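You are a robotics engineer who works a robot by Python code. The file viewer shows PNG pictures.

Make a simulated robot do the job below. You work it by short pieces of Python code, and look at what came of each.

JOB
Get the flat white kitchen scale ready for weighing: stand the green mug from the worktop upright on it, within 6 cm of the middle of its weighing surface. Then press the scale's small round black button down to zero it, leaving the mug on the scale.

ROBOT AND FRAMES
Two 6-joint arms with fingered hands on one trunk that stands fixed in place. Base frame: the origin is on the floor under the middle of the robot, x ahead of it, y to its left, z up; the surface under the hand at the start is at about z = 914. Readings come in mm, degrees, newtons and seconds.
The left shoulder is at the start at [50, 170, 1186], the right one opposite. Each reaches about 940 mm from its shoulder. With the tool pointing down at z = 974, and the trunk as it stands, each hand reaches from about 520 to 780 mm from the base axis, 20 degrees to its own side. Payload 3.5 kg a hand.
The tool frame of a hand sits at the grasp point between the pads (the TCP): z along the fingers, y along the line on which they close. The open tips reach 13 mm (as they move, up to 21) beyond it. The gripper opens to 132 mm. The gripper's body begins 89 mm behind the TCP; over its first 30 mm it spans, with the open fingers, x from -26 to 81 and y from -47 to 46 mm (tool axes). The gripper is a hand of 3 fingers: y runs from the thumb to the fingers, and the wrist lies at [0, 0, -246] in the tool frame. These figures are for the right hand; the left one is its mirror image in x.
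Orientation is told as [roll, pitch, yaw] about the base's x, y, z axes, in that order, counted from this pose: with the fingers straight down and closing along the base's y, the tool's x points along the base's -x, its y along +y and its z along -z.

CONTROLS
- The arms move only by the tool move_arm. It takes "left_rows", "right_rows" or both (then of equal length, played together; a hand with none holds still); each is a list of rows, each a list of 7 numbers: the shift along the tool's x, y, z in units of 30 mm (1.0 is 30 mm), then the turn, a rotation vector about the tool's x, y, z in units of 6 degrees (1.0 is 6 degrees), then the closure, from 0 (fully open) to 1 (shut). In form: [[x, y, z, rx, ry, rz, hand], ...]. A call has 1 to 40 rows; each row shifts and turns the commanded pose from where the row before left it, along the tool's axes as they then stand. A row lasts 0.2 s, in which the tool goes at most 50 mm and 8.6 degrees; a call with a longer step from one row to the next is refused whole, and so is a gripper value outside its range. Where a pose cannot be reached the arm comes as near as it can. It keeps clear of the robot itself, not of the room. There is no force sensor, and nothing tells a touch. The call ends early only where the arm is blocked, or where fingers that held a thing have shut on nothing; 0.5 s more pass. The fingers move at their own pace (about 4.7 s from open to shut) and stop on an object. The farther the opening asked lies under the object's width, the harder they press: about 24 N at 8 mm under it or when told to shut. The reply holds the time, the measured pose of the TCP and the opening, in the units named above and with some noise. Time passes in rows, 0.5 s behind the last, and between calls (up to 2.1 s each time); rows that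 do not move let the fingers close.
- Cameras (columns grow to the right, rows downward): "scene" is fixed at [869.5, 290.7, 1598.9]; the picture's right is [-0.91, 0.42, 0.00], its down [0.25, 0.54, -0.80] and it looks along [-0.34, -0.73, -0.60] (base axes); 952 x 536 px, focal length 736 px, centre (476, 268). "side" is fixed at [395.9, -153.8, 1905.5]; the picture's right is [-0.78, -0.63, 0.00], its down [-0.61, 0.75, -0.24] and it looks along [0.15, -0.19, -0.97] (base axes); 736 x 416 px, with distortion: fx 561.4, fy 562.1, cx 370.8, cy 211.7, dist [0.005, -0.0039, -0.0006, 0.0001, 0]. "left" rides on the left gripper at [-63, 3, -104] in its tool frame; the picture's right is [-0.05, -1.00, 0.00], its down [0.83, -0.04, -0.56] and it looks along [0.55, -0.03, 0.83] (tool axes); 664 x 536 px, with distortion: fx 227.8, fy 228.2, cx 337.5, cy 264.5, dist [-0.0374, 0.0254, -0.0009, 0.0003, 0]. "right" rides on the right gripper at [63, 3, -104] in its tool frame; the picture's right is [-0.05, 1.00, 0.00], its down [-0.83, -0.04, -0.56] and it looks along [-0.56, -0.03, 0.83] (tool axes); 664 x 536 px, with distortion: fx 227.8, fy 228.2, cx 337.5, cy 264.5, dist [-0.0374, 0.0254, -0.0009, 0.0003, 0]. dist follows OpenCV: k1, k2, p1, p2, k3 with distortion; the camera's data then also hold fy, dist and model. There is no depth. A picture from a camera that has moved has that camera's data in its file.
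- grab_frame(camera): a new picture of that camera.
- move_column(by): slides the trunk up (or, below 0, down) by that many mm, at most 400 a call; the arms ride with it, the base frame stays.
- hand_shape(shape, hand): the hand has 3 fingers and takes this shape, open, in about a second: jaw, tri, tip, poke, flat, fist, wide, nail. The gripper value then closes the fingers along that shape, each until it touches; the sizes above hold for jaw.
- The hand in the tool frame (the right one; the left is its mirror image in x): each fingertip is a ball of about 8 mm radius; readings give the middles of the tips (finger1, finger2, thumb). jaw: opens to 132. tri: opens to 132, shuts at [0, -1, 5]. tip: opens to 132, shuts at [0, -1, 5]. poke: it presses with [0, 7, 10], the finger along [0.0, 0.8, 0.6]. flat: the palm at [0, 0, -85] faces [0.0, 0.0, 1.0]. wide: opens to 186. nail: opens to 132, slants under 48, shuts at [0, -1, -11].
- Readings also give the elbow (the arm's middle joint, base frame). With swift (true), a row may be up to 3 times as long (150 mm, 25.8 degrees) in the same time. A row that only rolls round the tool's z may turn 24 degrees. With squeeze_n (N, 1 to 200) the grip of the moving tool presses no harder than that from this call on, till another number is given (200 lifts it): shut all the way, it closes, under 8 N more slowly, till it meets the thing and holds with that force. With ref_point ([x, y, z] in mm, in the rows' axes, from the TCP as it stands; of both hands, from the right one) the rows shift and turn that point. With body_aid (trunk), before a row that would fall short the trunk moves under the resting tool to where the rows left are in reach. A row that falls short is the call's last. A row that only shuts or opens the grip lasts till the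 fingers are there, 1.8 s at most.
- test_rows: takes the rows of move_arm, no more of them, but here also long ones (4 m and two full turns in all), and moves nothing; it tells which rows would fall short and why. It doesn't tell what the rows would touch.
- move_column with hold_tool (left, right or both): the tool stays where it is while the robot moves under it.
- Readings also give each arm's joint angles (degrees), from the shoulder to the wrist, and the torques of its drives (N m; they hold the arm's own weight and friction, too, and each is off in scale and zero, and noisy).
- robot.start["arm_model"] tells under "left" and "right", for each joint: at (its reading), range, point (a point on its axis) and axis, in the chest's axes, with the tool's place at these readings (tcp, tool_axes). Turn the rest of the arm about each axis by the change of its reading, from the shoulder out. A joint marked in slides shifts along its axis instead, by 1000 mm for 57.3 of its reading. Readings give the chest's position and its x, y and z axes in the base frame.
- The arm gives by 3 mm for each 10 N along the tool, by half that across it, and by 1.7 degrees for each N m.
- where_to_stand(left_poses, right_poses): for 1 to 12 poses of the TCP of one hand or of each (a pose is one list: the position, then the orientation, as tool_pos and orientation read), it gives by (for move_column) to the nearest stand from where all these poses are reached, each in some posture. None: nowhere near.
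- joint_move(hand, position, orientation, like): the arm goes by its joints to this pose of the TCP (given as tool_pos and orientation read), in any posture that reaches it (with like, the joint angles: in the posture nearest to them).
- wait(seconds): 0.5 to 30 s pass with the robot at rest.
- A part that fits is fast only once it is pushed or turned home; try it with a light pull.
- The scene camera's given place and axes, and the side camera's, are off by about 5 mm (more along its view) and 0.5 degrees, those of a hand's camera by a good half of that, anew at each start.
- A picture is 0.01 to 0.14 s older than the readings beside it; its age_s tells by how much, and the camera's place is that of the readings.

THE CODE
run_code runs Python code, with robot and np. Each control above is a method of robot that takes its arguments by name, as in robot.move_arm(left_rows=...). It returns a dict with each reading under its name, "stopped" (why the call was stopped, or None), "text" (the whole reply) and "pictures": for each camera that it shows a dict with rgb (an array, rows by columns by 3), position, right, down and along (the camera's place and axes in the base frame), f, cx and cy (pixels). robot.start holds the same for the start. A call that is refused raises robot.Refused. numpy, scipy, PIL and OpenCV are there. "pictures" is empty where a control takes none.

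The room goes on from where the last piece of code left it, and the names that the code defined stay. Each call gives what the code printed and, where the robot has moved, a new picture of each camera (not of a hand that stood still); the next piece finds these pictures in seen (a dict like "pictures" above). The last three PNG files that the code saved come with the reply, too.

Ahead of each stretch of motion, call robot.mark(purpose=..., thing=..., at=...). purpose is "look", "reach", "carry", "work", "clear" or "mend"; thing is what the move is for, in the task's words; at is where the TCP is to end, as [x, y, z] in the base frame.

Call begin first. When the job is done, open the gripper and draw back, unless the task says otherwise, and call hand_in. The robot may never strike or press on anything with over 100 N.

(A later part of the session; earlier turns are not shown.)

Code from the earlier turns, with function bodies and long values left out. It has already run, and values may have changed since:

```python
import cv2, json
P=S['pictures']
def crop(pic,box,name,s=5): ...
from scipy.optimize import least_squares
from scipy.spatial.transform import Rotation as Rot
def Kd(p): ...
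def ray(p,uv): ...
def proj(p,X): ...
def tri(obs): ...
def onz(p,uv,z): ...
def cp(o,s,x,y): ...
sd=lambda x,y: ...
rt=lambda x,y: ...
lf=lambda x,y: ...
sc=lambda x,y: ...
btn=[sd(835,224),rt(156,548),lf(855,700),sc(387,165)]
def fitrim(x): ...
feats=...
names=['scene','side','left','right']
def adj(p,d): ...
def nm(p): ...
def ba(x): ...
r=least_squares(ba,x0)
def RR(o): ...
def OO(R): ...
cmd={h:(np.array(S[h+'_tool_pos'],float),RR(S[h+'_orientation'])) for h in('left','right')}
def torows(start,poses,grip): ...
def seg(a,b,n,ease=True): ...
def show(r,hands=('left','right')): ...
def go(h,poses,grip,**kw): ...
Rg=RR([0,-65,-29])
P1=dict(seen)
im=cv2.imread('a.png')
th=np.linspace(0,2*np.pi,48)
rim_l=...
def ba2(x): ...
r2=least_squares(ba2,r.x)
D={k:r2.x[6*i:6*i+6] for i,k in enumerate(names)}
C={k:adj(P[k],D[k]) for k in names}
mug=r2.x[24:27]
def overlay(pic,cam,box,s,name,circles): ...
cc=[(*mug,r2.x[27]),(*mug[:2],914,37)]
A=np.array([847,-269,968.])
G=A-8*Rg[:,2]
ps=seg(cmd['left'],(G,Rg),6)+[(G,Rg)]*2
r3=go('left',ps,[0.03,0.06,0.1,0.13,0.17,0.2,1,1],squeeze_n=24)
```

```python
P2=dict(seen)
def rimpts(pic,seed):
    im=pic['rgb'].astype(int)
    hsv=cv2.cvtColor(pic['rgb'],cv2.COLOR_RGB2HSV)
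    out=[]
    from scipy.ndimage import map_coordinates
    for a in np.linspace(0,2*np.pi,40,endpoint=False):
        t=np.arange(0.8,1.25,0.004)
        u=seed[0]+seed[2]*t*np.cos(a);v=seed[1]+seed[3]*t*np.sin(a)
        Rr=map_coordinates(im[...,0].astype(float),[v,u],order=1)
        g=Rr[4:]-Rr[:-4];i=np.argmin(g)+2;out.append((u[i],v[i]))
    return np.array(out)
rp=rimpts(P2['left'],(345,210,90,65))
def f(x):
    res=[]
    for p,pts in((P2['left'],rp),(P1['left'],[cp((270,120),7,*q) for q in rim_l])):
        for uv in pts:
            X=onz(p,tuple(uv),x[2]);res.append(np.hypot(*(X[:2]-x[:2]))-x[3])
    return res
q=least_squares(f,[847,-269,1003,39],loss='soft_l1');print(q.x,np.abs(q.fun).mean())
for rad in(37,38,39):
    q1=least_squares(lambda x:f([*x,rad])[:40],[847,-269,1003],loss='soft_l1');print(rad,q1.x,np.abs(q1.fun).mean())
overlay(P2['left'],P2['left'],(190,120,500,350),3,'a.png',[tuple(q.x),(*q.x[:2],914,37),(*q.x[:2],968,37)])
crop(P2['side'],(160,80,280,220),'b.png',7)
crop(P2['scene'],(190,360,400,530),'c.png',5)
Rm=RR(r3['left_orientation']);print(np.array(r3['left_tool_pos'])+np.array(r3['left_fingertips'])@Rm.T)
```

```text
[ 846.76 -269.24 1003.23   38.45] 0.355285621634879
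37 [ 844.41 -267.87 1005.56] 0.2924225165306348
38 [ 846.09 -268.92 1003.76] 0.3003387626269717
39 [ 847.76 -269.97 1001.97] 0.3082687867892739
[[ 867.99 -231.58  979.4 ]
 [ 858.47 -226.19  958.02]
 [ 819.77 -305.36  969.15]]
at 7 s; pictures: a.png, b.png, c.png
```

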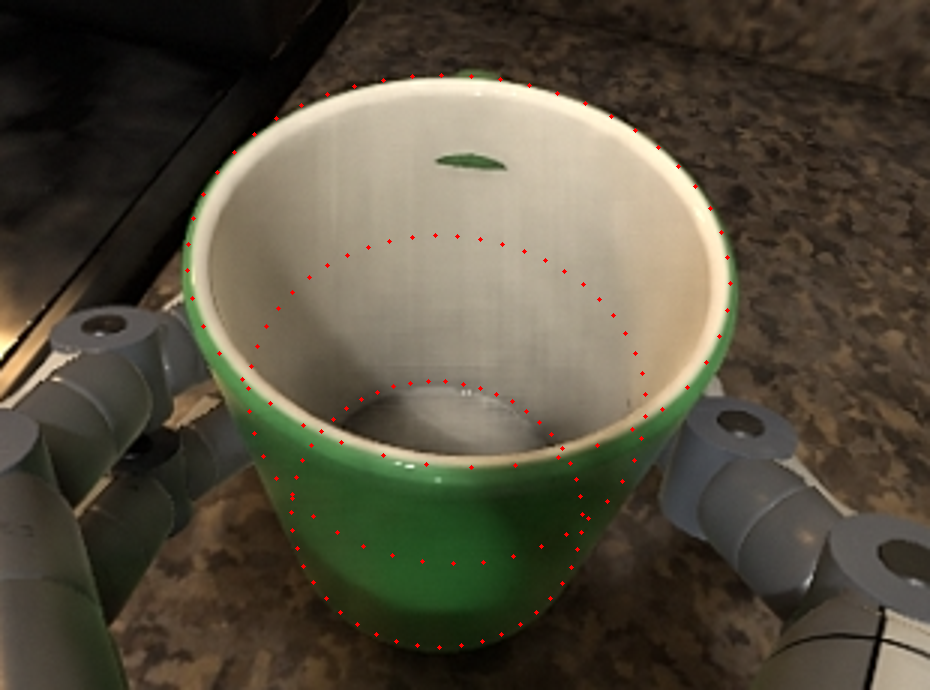

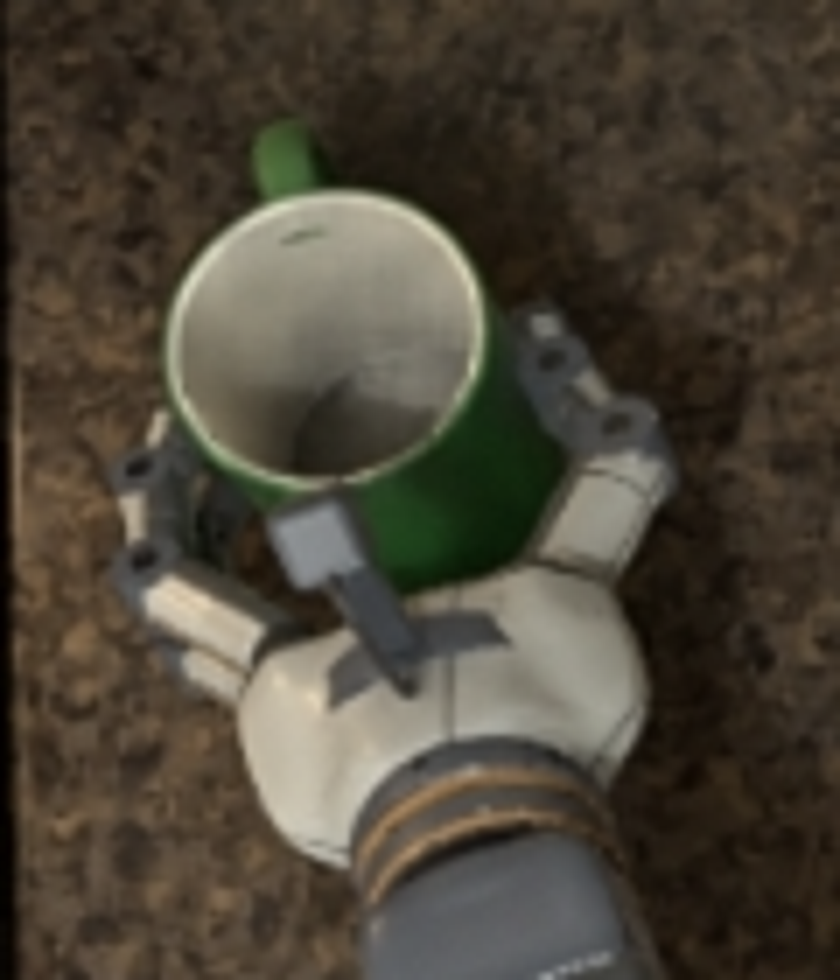

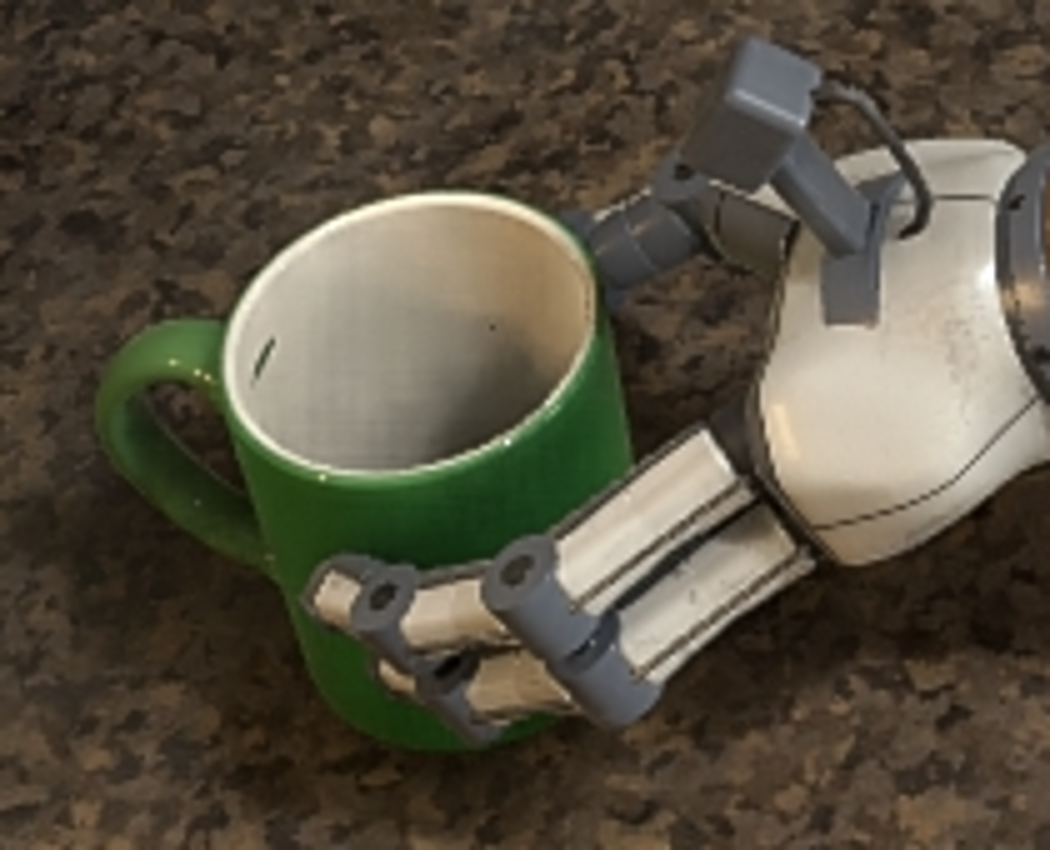

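```python
Rp=RR([0,-65,-53]);T=np.array([440,-395,968.+10.5]);PL=T-9*Rp[:,2]
robot.mark(purpose='carry',thing='green mug',at=PL.round().tolist())
ps=[(G+np.array(d,float),Rg) for d in([0,0,6],[-1,0,17],[-4,-1,31],[-12,-3,44])]
r4=go('left',ps,1)
```

```text
stopped None t 8.5
left [828.8, -267.8, 1016.8] [0.3, -64.7, -29.0] 69.8 [[-12.3, 42.0, 5.7], [11.7, 42.1, 4.9], [-0.3, -45.9, 3.8]] [-29.5, 84.7, 0.0, 14.5, -2.0, -20.0, 92.1] [-0.12, 19.24, -0.06, -2.9, 0.1, 1.74, 0.01]
chest [0.9, -0.8, 1184.7]
at 8 s; pictures: scene, left, side
```

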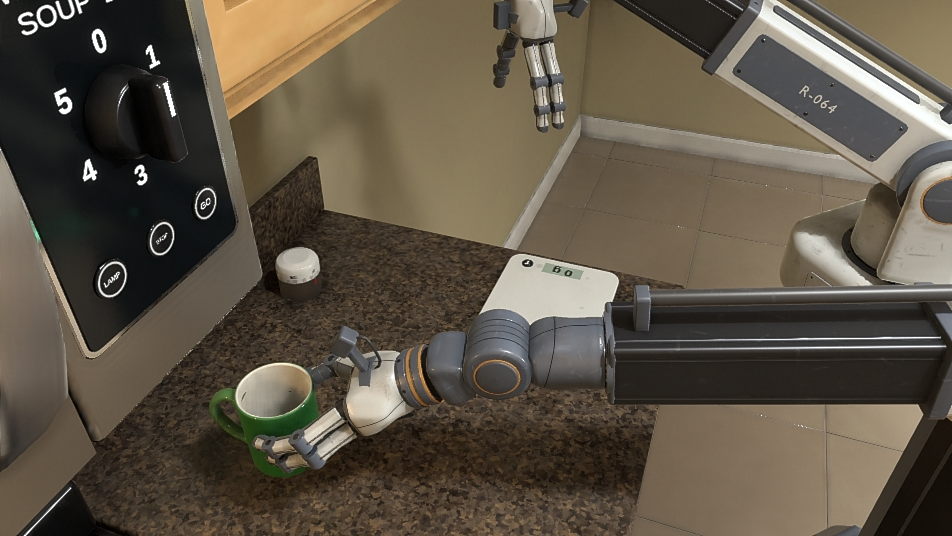

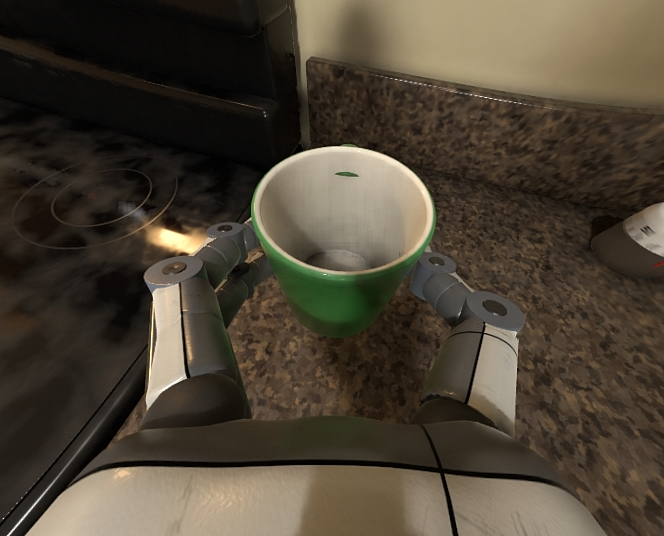

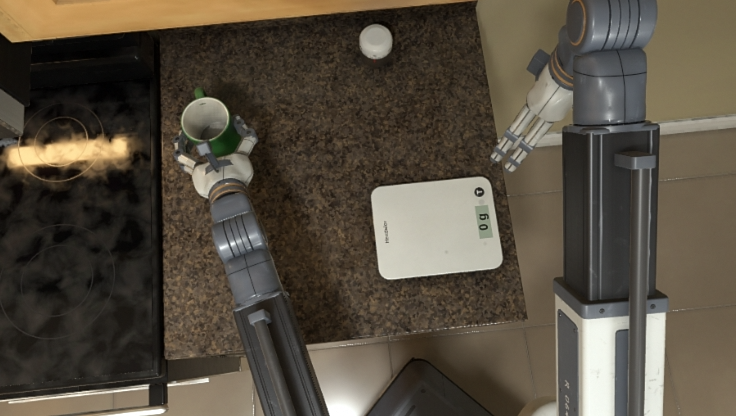

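```python
P3=dict(seen)
from scipy.ndimage import gaussian_filter as gf
def ortho(c,x0,x1,y0,y1,z,st=1.):
    xs,ys=np.meshgrid(np.arange(x0,x1,st),np.arange(y0,y1,st))
    uv=proj(c,np.c_[xs.ravel(),ys.ravel(),np.full(xs.size,z)]).reshape(*xs.shape,2).astype(np.float32)
    g=cv2.cvtColor(c['rgb'],cv2.COLOR_RGB2GRAY).astype(np.float32)
    o=cv2.remap(g,uv[...,0],uv[...,1],cv2.INTER_LINEAR);o=gf(o,1.5)-gf(o,8);return (o-o.mean())/o.std()
def sweep(a,b,box,zs=np.arange(900,930,.5)):
    v=[(ortho(a,*box,z)*ortho(b,*box,z)).mean() for z in zs];i=np.argmax(v);return zs[i],round(float(v[i]),2)
for a,b in(('scene','side'),('left','side'),('left','right'),('right','side'),('scene','right')):
    print(a,b,sweep(C[a],C[b],(540,600,-510,-450)),sweep(C[a],C[b],(540,600,-320,-260)))
print(sweep(P1['left'],P3['left'],(820,880,-440,-380)),sweep(P2['left'],P3['left'],(860,920,-460,-400)))
```

```text
scene side (np.float64(907.0), 0.97) (np.float64(906.0), 0.98)
left side (np.float64(908.0), 0.98) (np.float64(908.5), 0.97)
left right (np.float64(907.5), 0.91) (np.float64(902.5), 0.18)
right side (np.float64(907.5), 0.95) (np.float64(900.0), 0.15)
scene right (np.float64(907.0), 0.95) (np.float64(922.5), 0.19)
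(np.float64(916.5), 0.15) (np.float64(922.0), 0.1)
at 8 s; pictures: none, as the robot has not moved
```

```python
PL[2]=987.0
robot.mark(purpose='carry',thing='green mug',at=PL.round().tolist())
def bez(pts,Ra,Rb,ss,rs=None):
    from math import comb
    pts=np.array(pts,float);n=len(pts)-1;rv=Rot.from_matrix(Ra.T@Rb).as_rotvec();out=[]
    if rs is None: rs=ss
    for s,t in zip(ss,rs):
        out.append((sum(comb(n,k)*s**k*(1-s)**(n-k)*pts[k] for k in range(n+1)),Ra@Rot.from_rotvec(rv*t).as_matrix()))
    return out
def ease(n,w=.6):
    s=np.arange(1,n+1)/n;return (1-w)*s+w*(3*s*s-2*s**3)
a=cmd['left'][0];H=PL+[0,0,14]
ps=bez([a,a+(H-a)*.4+[0,0,25],H+(a-H)*.1+[0,0,35],H],Rg,Rp,ease(15),ease(15,.9))+[(PL+[0,0,d],Rp) for d in(8,4,1.5,0)]
print(np.round([np.linalg.norm(r_[:3])*30 for r_ in torows(cmd['left'],ps,1)]))
t=robot.test_rows(left_rows=torows(cmd['left'],ps,1))['text'];print(t)
if 'would fall short' not in t: r5=go('left',ps,1)
```

```text
[17. 25. 31. 36. 40. 42. 42. 40. 36. 32. 26. 20. 14. 10.  6.  6.  4.  3.
  2.]
every row is in reach
left fingertips at the last pose, as now bent (base frame): [[474.0, -370.0, 996.0], [468.0, -362.0, 975.0], [401.0, -418.0, 986.0]]
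stopped None t 12.5
left [434.6, -388.3, 988.2] [-0.1, -64.9, -53.0] 70.0 [[-12.3, 42.0, 5.7], [11.7, 42.1, 4.9], [-0.3, -45.9, 3.8]] [-56.5, 78.7, 0.0, 2.5, -12.8, -14.1, 103.9] [0.18, 11.18, -0.03, -5.1, -0.1, 0.98, 0.09]
chest [0.1, -0.8, 1184.7]
at 13 s; pictures: scene, left, side
```

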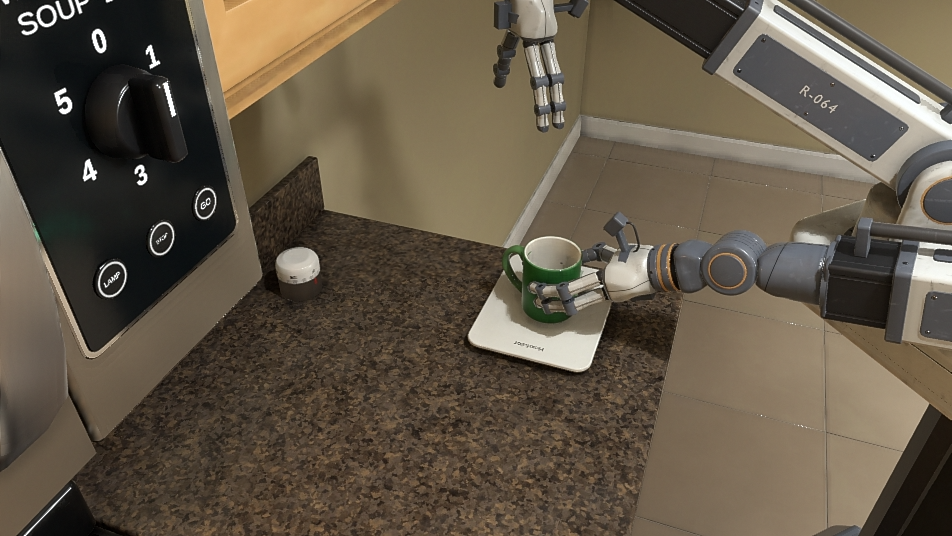

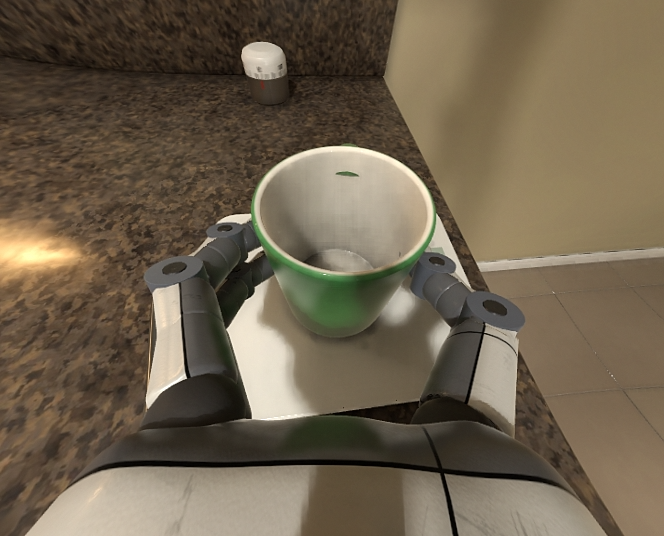

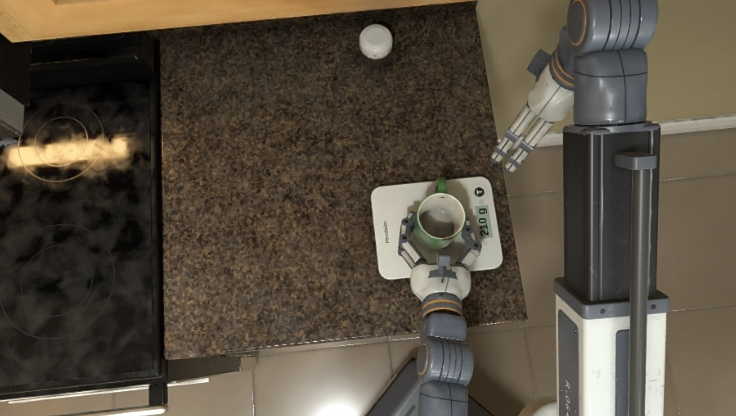

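```python
E=np.array([500,-280,1100.]);Re=RR([0,-48,-45]);b=-np.array([np.cos(np.radians(-53)),np.sin(np.radians(-53)),0])
path=bez([PL,PL+b*35+[0,0,45],PL+b*60+[0,0,105],E],Rp,Re,ease(9),ease(9)**1.5)
ps=[(PL,Rp)]+path;g=[0.17]+[0.12,0.08,0.04]+[0]*6
t=robot.test_rows(left_rows=torows(cmd['left'],ps,g))['text'];print(t)
for (p,R),gg in zip(ps,g):
    y=8+66*(1-gg);tips=p+np.array([[-12,y,5],[12,y,5],[0,-y,4]])@R.T
    print(p.round(),(np.hypot(*(tips[:,:2]-[440,-395]).T)-48).round(),(tips[:,2]-8-1021).round())
if 'would fall short' not in t:
    robot.mark(purpose='clear',thing='green mug',at=E.tolist())
    r6=go('left',ps,g)
```

```text
every row is in reach
left fingertips at the last pose, as now bent (base frame): [[538.0, -258.0, 1106.0], [527.0, -247.0, 1088.0], [470.0, -314.0, 1098.0]]
[ 435. -388.  987.] [15. 15. 15.] [-33. -55. -44.]
[ 431. -383.  996.] [18. 20. 19.] [-24. -46. -35.]
[ 426. -375. 1010.] [23. 26. 23.] [-10. -32. -21.]
[ 421. -365. 1028.] [31. 35. 27.] [  7. -14.  -3.]
[ 420. -353. 1048.] [44. 49. 28.] [26.  6. 17.]
[ 425. -339. 1066.] [59. 65. 21.] [44. 24. 36.]
[ 439. -323. 1082.] [80. 85. 10.] [59. 40. 51.]
[ 459. -307. 1092.] [106. 110.   0.] [69. 50. 61.]
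[ 482. -291. 1098.] [131. 135.   3.] [75. 56. 66.]
[ 500. -280. 1100.] [152. 154.  13.] [77. 59. 68.]
stopped None t 16.4
left [503.2, -278.8, 1100.0] [-0.1, -47.7, -44.8] 131.1 [[-11.6, 74.1, 5.8], [12.0, 73.9, 4.7], [-0.2, -74.9, 3.9]] [-44.6, 100.2, 0.0, 2.4, 0.3, -52.4, 89.7] [-0.67, 11.13, 0.0, 3.98, -0.06, 0.86, 0.1]
chest [0.2, -0.7, 1184.7]
at 16 s; pictures: scene, left, side
```

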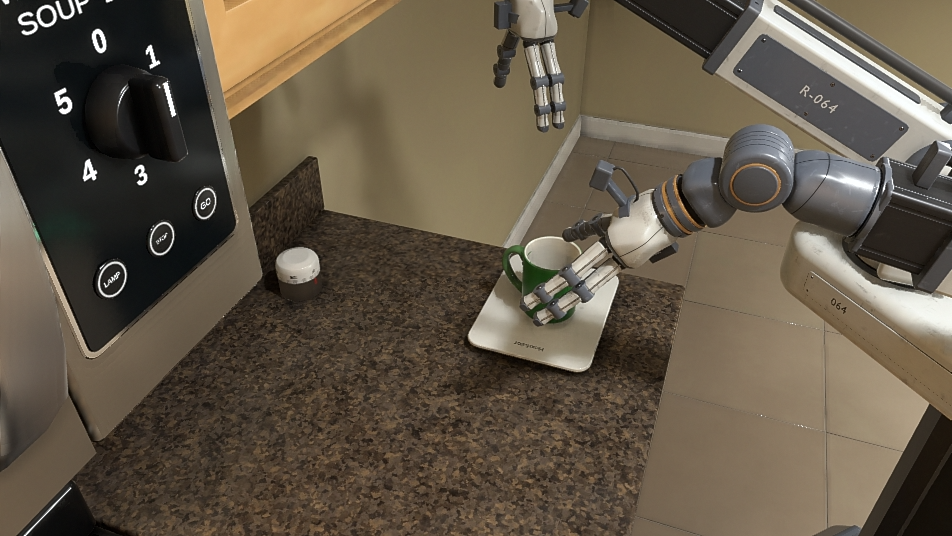

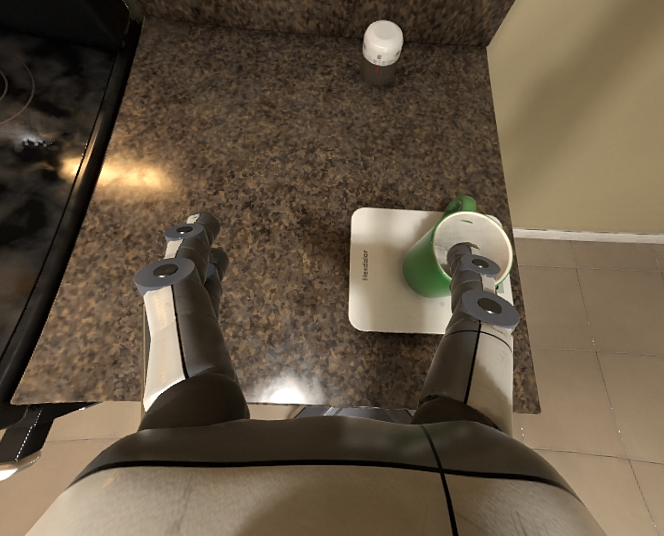

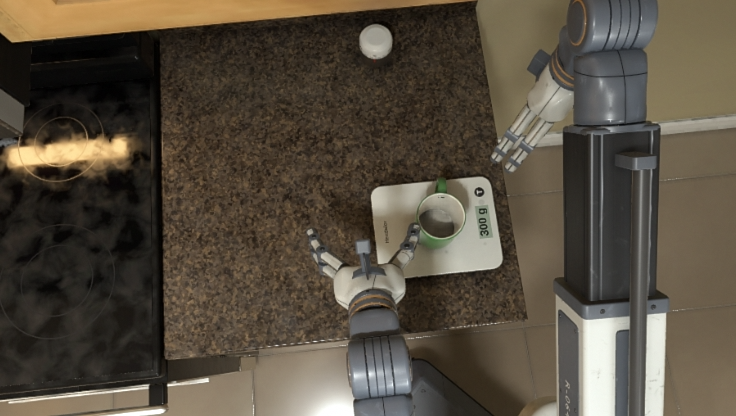

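```python
P4=dict(seen)
robot.mark(purpose='reach',thing="scale's small round black button",at=[412,-501,955])
r7=robot.hand_shape(shape='poke',hand='right');show(r7,('right',));print(r7['text'])
pr=robot.grab_frame(camera='right')['pictures']['right'];psn=robot.grab_frame(camera='scene')['pictures']['scene'];psd=robot.grab_frame(camera='side')['pictures']['side']
crop(psn,(470,0,610,150),'a.png',6);crop(psd,(400,30,600,260),'b.png',4)
```

```text
stopped None t 18.0
right [408.4, -541.7, 1182.8] [-0.1, -0.1, 0.0] 0.3 [[11.3, 16.6, -18.7], [-11.9, 16.3, -19.1], [-0.3, 24.9, -14.7]] [46.0, 115.4, 0.0, 8.6, 0.0, -115.2, -136.0] [0.13, 10.91, 0.47, 10.0, 0.05, -0.04, 0.01]
chest [0.2, -0.7, 1184.7]
time: 18.0
left_tool_pos: [503.1, -279.1, 1099.9]
left_orientation: [0.0, -47.8, -44.8]
left_finger_gap: 131.1
left_shape: jaw
left_fingertips: [[-11.6, 74.1, 5.8], [12.0, 73.9, 4.7], [-0.2, -74.9, 3.9]]
left_joint angles: [-44.6, 100.1, 0.0, 2.4, 0.2, -52.3, 89.8]
left_joint torques: [-0.22, 11.58, -0.05, 4.33, 0.02, 0.76, 0.02]
left_elbow: [302.4, -77.1, 1248.2]
right_tool_pos: [408.4, -541.7, 1182.8]
right_orientation: [-0.1, -0.1, 0.0]
right_finger_gap: 0.3
right_shape: poke
right_fingertips: [[11.3, 16.6, -18.7], [-11.9, 16.3, -19.1], [-0.3, 24.9, -14.7]]
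right_joint angles: [46.0, 115.4, 0.0, 8.6, 0.0, -115.2, -136.0]
right_joint torques: [0.13, 10.91, 0.47, 10.0, 0.05, -0.04, 0.01]
right_elbow: [346.8, -475.2, 1388.2]
trunk travel left (down, up): [-671.0, 39.0]
chest position: [0.2, -0.7, 1184.7]
chest axes: [[1.0, 0.0, -0.0006], [0.0, 1.0, 0.0009], [0.0006, -0.0009, 1.0]]
at 18 s; pictures: scene, right, side, a.png, b.png
```

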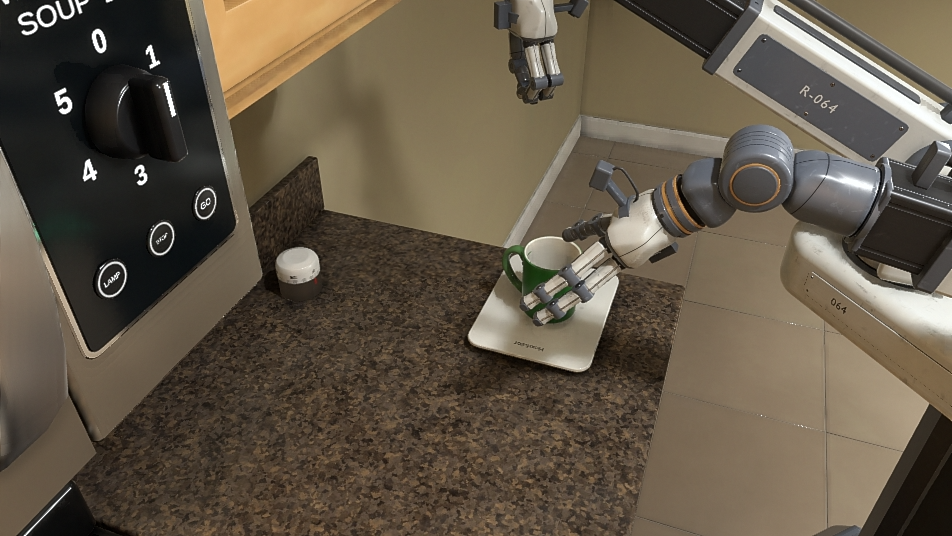

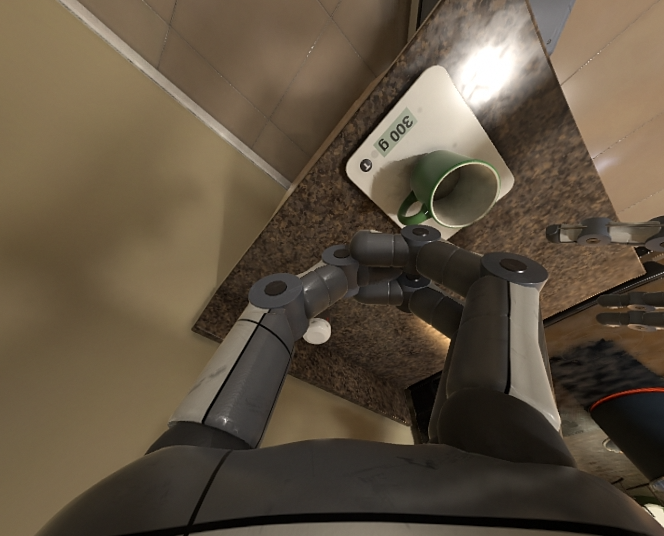

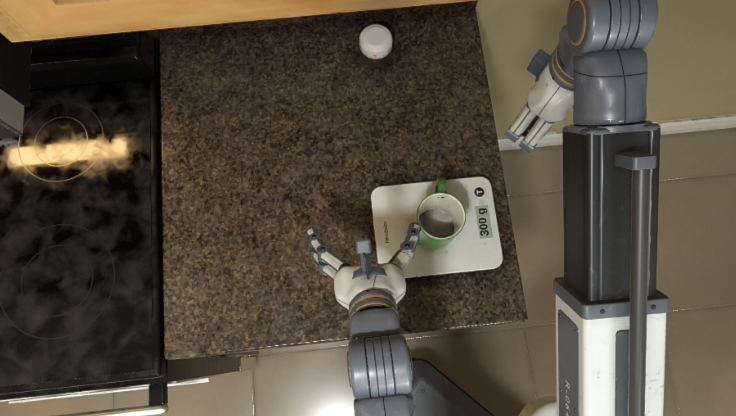

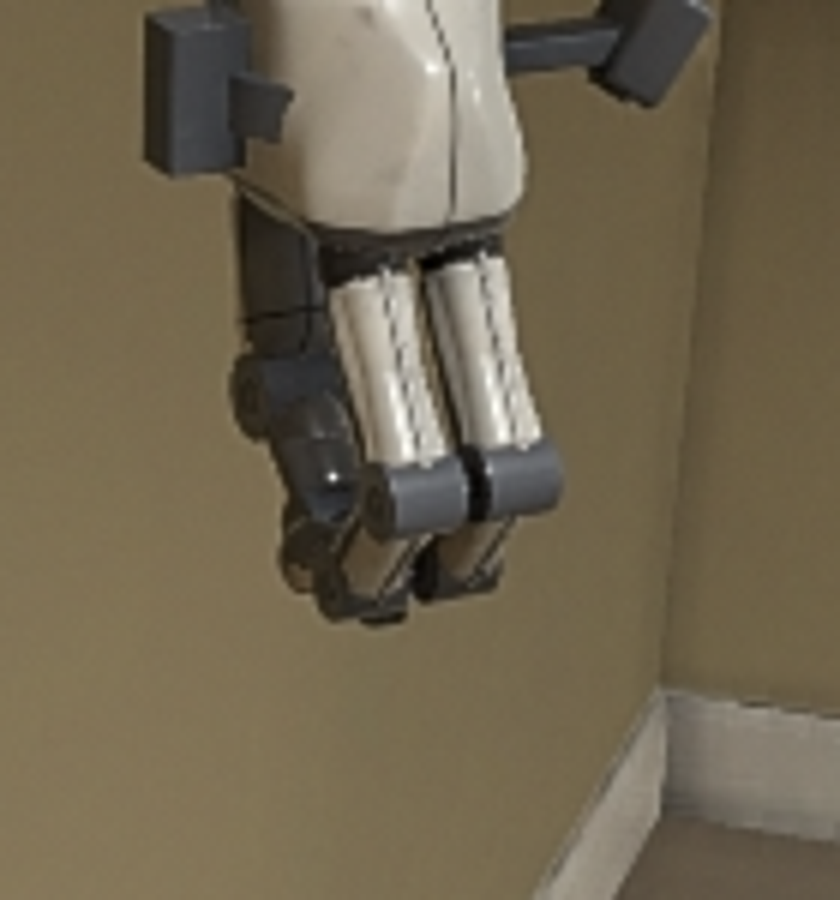

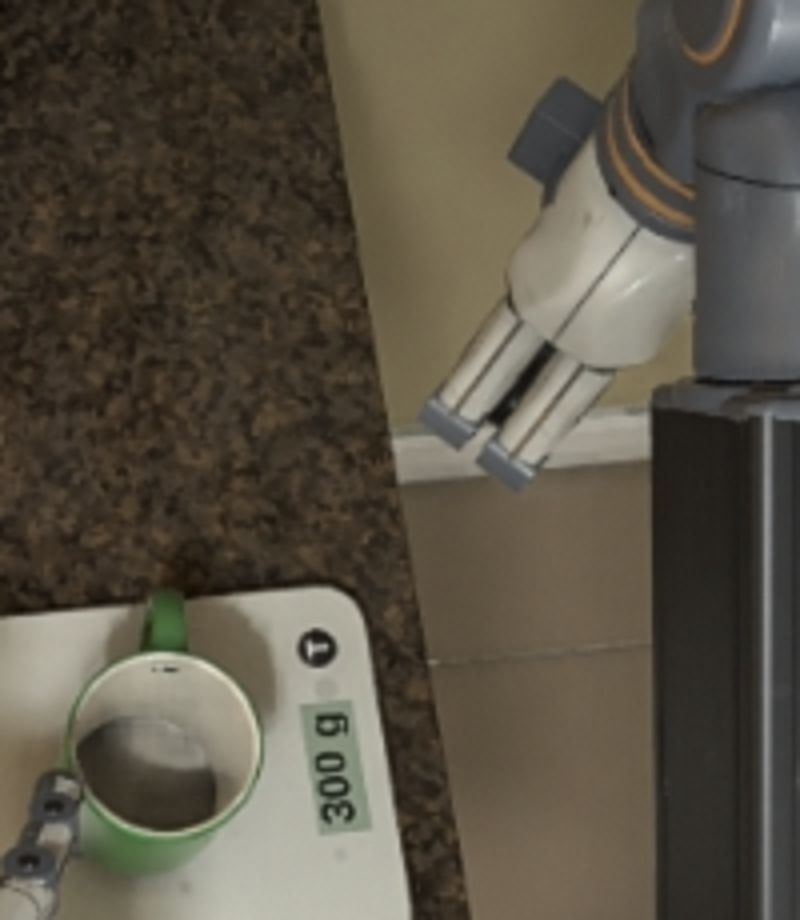

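```python
r8=robot.grab_frame(camera='right');print(r8['text'])
crop(r8['pictures']['right'],(220,190,570,400),'a.png',3)
```

```text
taken
at 18 s; pictures: a.png
```

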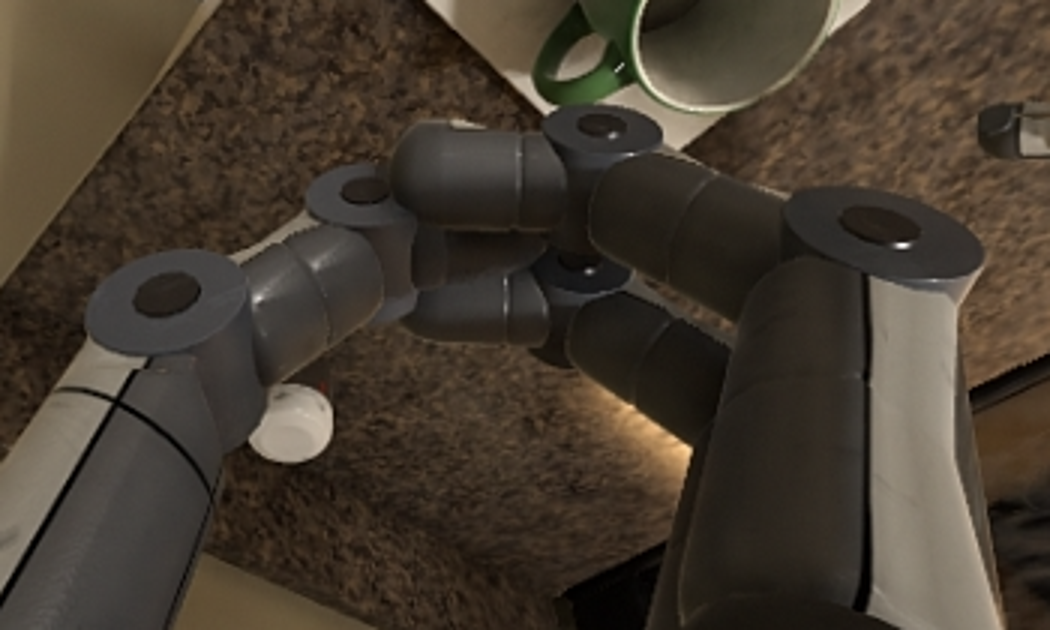

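```python
pr=r8['pictures']['right'];Rr=RR(r7['right_orientation']);tp=np.array(r7['right_tool_pos'])
def tool_onx(uv,x):
    o,d=ray(pr,uv);o=Rr.T@(o-tp);d=Rr.T@d;return (o+d*(x-o[0])/d[0]).round(1)
print(tool_onx((513,265),23),tool_onx((420,232),23),tool_onx((372,248),12),tool_onx((275,288),12),tool_onx((341,253),12),tool_onx((385,272),0))
B=np.array([412,-501,927.])
hp=np.array([[x,y,z] for x in(-28,0,28) for y,z in[(68,-35),(68,-45),(60,-25),(40,-8),(55,-70),(47,-90),(-46,-90),(0,-90),(0,-10),(-46,-40)]]+[[-65,y,-115] for y in(-20,20)],float)
def Rpress(yaw,tilt,az):
    ax=np.array([-np.sin(np.radians(az)),np.cos(np.radians(az)),0])
    return Rot.from_rotvec(ax*np.radians(tilt)).as_matrix()@RR([0,0,yaw])
hd=np.array([440,-395])+np.outer(np.linspace(40,70,5),[np.cos(np.radians(-56)),np.sin(np.radians(-56))])
for a_ in[(33,0,0),(22,15,225),(22,18,220),(25,14,225),(20,20,215)]:
    R=Rpress(*a_);tcp=B+[0,0,8]-R@np.array([0,.6,5.2]);W=tcp+hp@R.T
    w=tcp-246*R[:,2]
    print(a_,OO(R),(np.hypot(*(W[:,:2]-[440,-395]).T)-40).min().round(),min(np.hypot(*(W[:-2,:2]-h).T).min() for h in hd).round()-7,'j7',-90-a_[0]+np.degrees(np.arctan2(w[1]+170,w[0]-50)).round())
```

```text
[ 23.   51.9 -50.2] [ 23.   32.1 -26.1] [ 12.   15.3 -17.5] [ 12.  -22.  -42.6] [ 12.    1.6 -20.6] [  0.   21.4 -19.3]
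(33, 0, 0) [ 0.  0. 33.] 14.0 47.0 j7 -165.0
(22, 15, 225) [  5.98 -13.78  21.28] 15.0 45.0 j7 -162.0
(22, 18, 220) [  5.73 -17.09  21.14] 17.0 46.0 j7 -164.0
(25, 14, 225) [  4.87 -13.14  24.44] 17.0 46.0 j7 -165.0
(20, 20, 215) [  5.38 -19.29  19.08] 17.0 46.0 j7 -163.0
at 18 s; pictures: none, as the robot has not moved
```

```python
Rb=Rpress(25,14,225);TB=B+[0,0,8]-Rb@np.array([0,.6,5.2])
cmd['right']=(np.array([408.8,-541.8,1183.0]),RR([-0.1,-0.1,0]))
HB=TB-45*Rb[:,2]
ps=seg(cmd['right'],(HB,Rb),9)
t=robot.test_rows(right_rows=torows(cmd['right'],ps+[(TB-[0,0,6],Rb)],0))['text'];print(t)
if 'would fall short' not in t:
    robot.mark(purpose='reach',thing="scale's small round black button",at=HB.round().tolist())
    r9=go('right',ps,0);print(HB)
```

```text
every row is in reach
right fingertips at the last pose, as now bent (base frame): [[391.0, -496.0, 952.0], [412.0, -486.0, 958.0], [398.0, -482.0, 952.0]]
stopped None t 21.0
right [403.2, -511.3, 985.3] [4.7, -13.1, 24.3] 0.3 [[12.3, 19.0, -22.7], [-11.3, 19.2, -22.0], [-0.3, 27.9, -20.2]] [50.9, 94.6, 0.0, 4.2, 14.0, -95.6, -164.5] [0.72, 10.98, 0.44, 2.62, 0.26, -0.06, 0.01]
chest [0.1, -0.6, 1184.7]
[ 403.67 -510.13  983.66]
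at 21 s; pictures: scene, right, side
```

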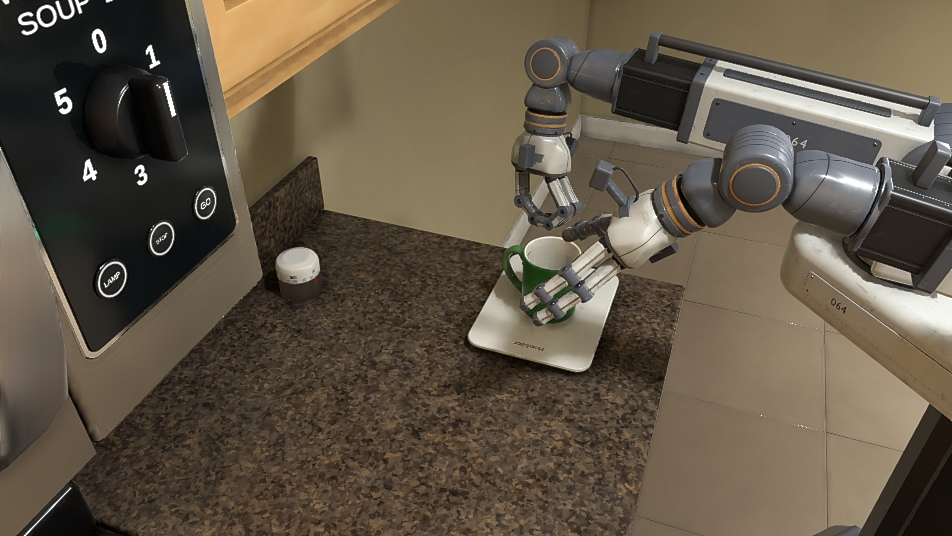

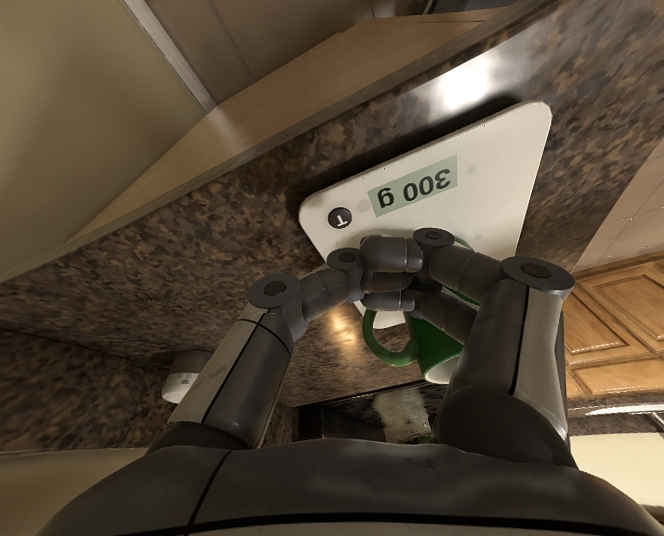

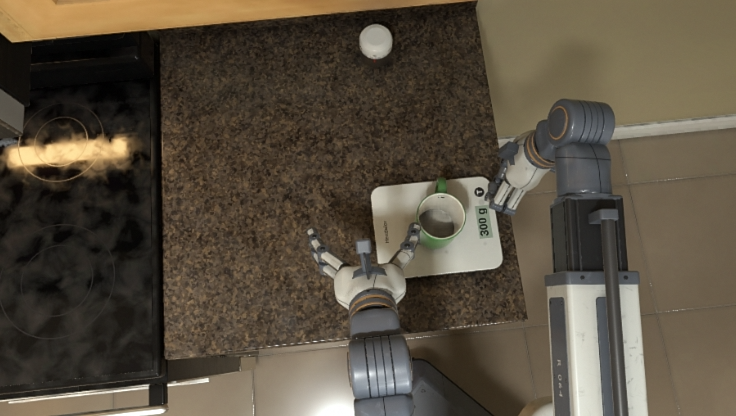

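```python
P5=dict(seen)
crop(P5['right'],(310,190,370,245),'a.png',16)
crop(P5['scene'],(495,150,605,260),'b.png',9)
crop(P5['right'],(230,200,570,400),'c.png',3)
```

```text
at 21 s; pictures: a.png, b.png, c.png
```

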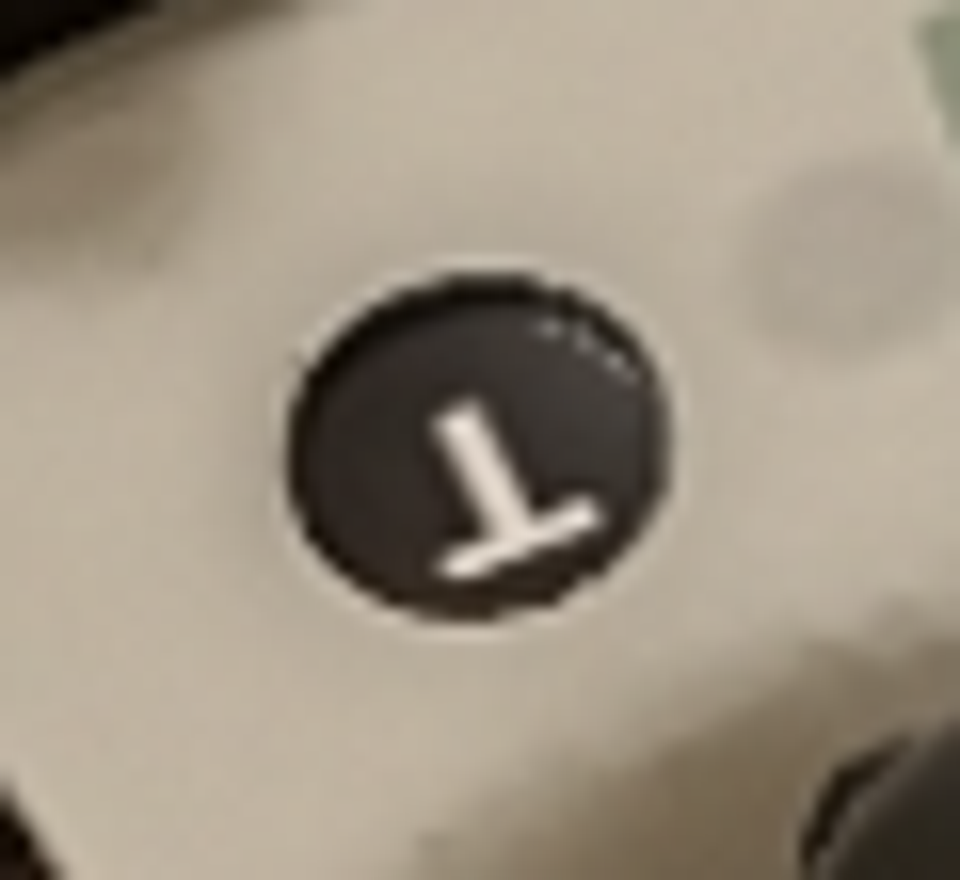

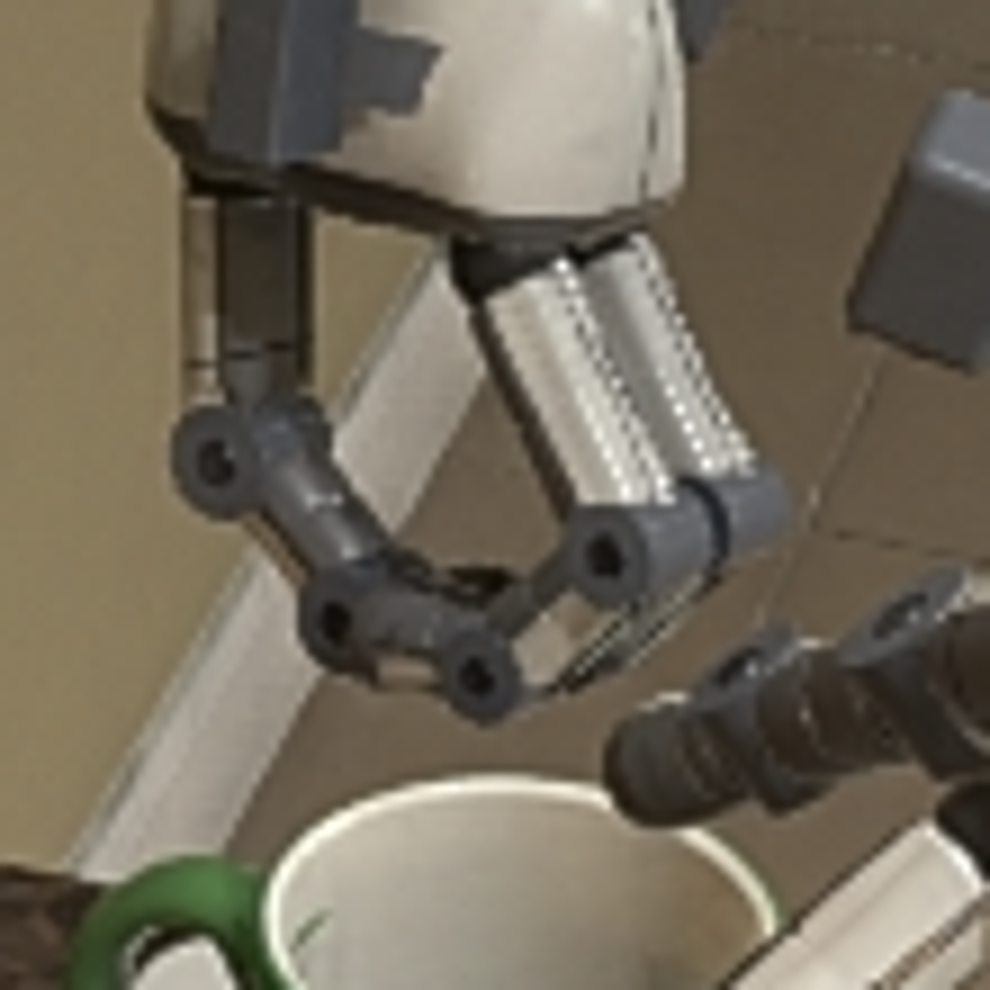

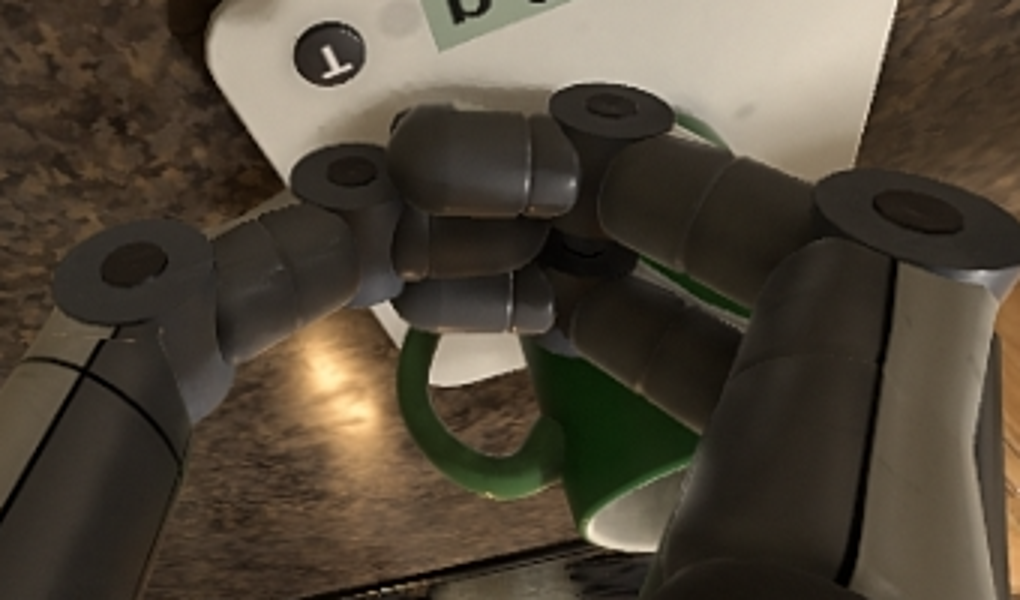

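```python
o5=(P5['right'],cp((310,190),16,480,460))
print(tri([o5,btn[1]]),tri([o5,btn[1],btn[2]]),[onz(*o5,z) for z in(924,927,930)])
crop(P5['right'],(355,145,470,225),'a.png',9)
for uv,k in(((376,217),'d1'),((367,191),'d2'),((457.5,185.5),'d3'),((456.5,154),'d4')):
    print(k,tri([(P5['right'],uv),feats[k][1]]),tri([(P5['right'],uv),feats[k][1],feats[k][2]]))
Rb=Rpress(20,18,197);F=np.array([12,74,5.])
B=np.array([411,-502,927.])
TB=B+[0,0,8]-Rb@F;HB=TB+[0,0,25]
print(TB,TB+np.array([[12,74,5],[-12,74,5],[0,-75,4]])@Rb.T)
ps=seg(cmd['right'],(HB,Rb),5)
print(robot.test_rows(right_rows=torows(cmd['right'],ps+[(TB-[0,0,6],Rb)],0))['text'])
```

```text
(array([ 407.9, -503.6,  941.4]), [0.3, 0.3]) (array([ 411.5, -499.8,  928.6]), [3.6, 2.9, 3.2]) [array([ 418.53, -496.95,  924.  ]), array([ 416.68, -498.05,  927.  ]), array([ 414.83, -499.14,  930.  ])]
d1 (array([ 399.4, -478.4,  939.8]), [0.0, 0.0]) (array([ 402.4, -473.5,  927.8]), [3.2, 2.9, 2.6])
d2 (array([ 382.3, -494.8,  942.3]), [0.3, 0.3]) (array([ 385.5, -490. ,  926.8]), [3.5, 3.1, 2.3])
d3 (array([ 358.7, -437.5,  939.1]), [0.8, 0.8]) (array([ 360. , -430.3,  926.6]), [3.2, 3.4, 1.8])
d4 (array([ 343.2, -453. ,  938.5]), [0.8, 0.8]) (array([ 343.2, -446.7,  926.4]), [2.9, 3.1, 2.1])
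[ 445.37 -568.11  944.66] [[ 411.   -502.    935.  ]
 [ 432.43 -494.13  942.41]
 [ 472.02 -638.28  942.06]]
every row is in reach
right fingertips at the last pose, as now bent (base frame): [[422.0, -556.0, 957.0], [443.0, -548.0, 964.0], [430.0, -544.0, 958.0]]
at 21 s; pictures: scene, side, a.png
```

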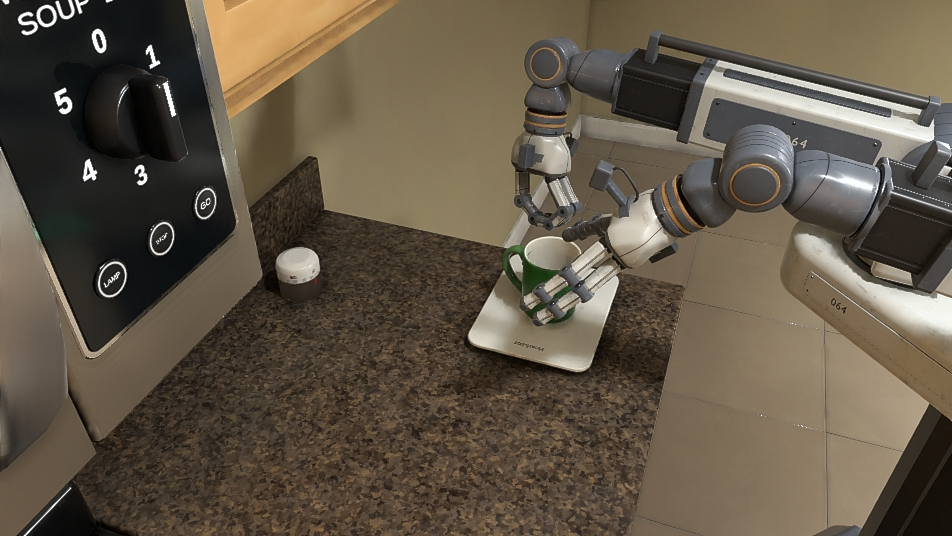

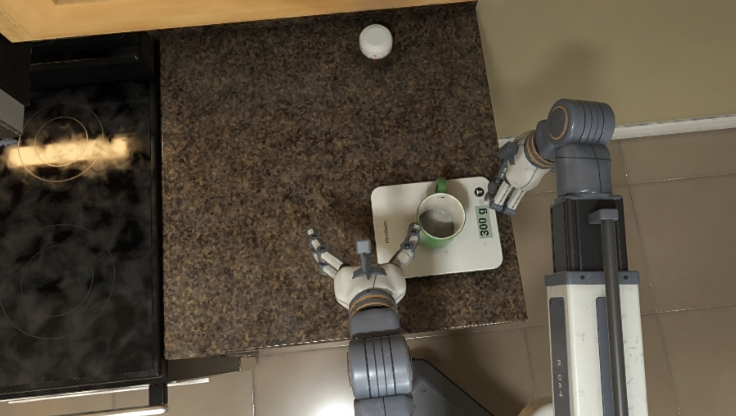

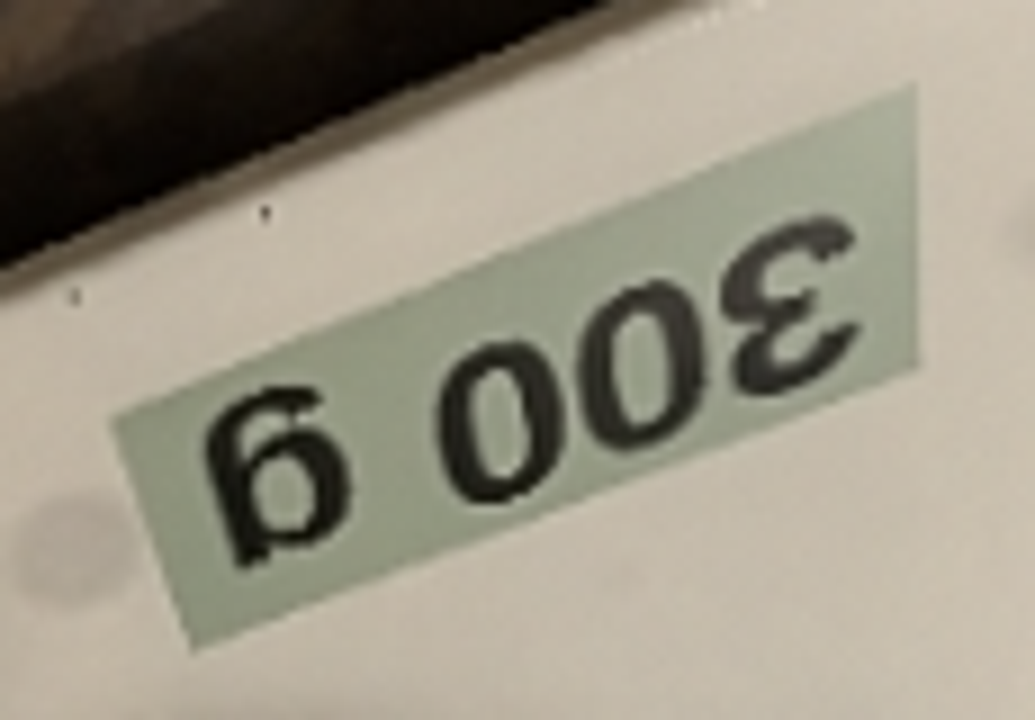

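```python
HB=TB+[0,0,34]
robot.mark(purpose='mend',thing="scale's small round black button",at=HB.round().tolist())
r10=go('right',seg(cmd['right'],(HB,Rb),4),0)
r11=robot.hand_shape(shape='jaw',hand='right');show(r11,('right',));print(HB)
```

```text
stopped None t 22.2
right [445.9, -566.1, 979.3] [-0.6, -17.9, 20.2] 0.3 [[12.3, 19.0, -22.7], [-11.3, 19.2, -22.0], [-0.3, 27.9, -20.2]] [52.4, 93.2, 0.0, 6.3, 16.9, -87.2, -162.5] [-0.05, 11.3, 0.41, 1.29, 0.32, 0.06, 0.06]
chest [0.2, -0.8, 1184.7]
stopped None t 23.1
right [446.2, -566.7, 980.5] [-0.8, -17.8, 20.3] 132.0 [[12.0, 75.1, 5.1], [-12.6, 75.7, 5.5], [0.0, -72.7, 6.1]] [52.4, 93.2, 0.0, 6.3, 16.8, -87.1, -162.5] [0.13, 11.25, 0.55, 1.79, 0.32, 0.03, 0.05]
chest [0.2, -0.7, 1184.7]
[ 445.37 -568.11  978.66]
at 23 s; pictures: scene, right, side
```

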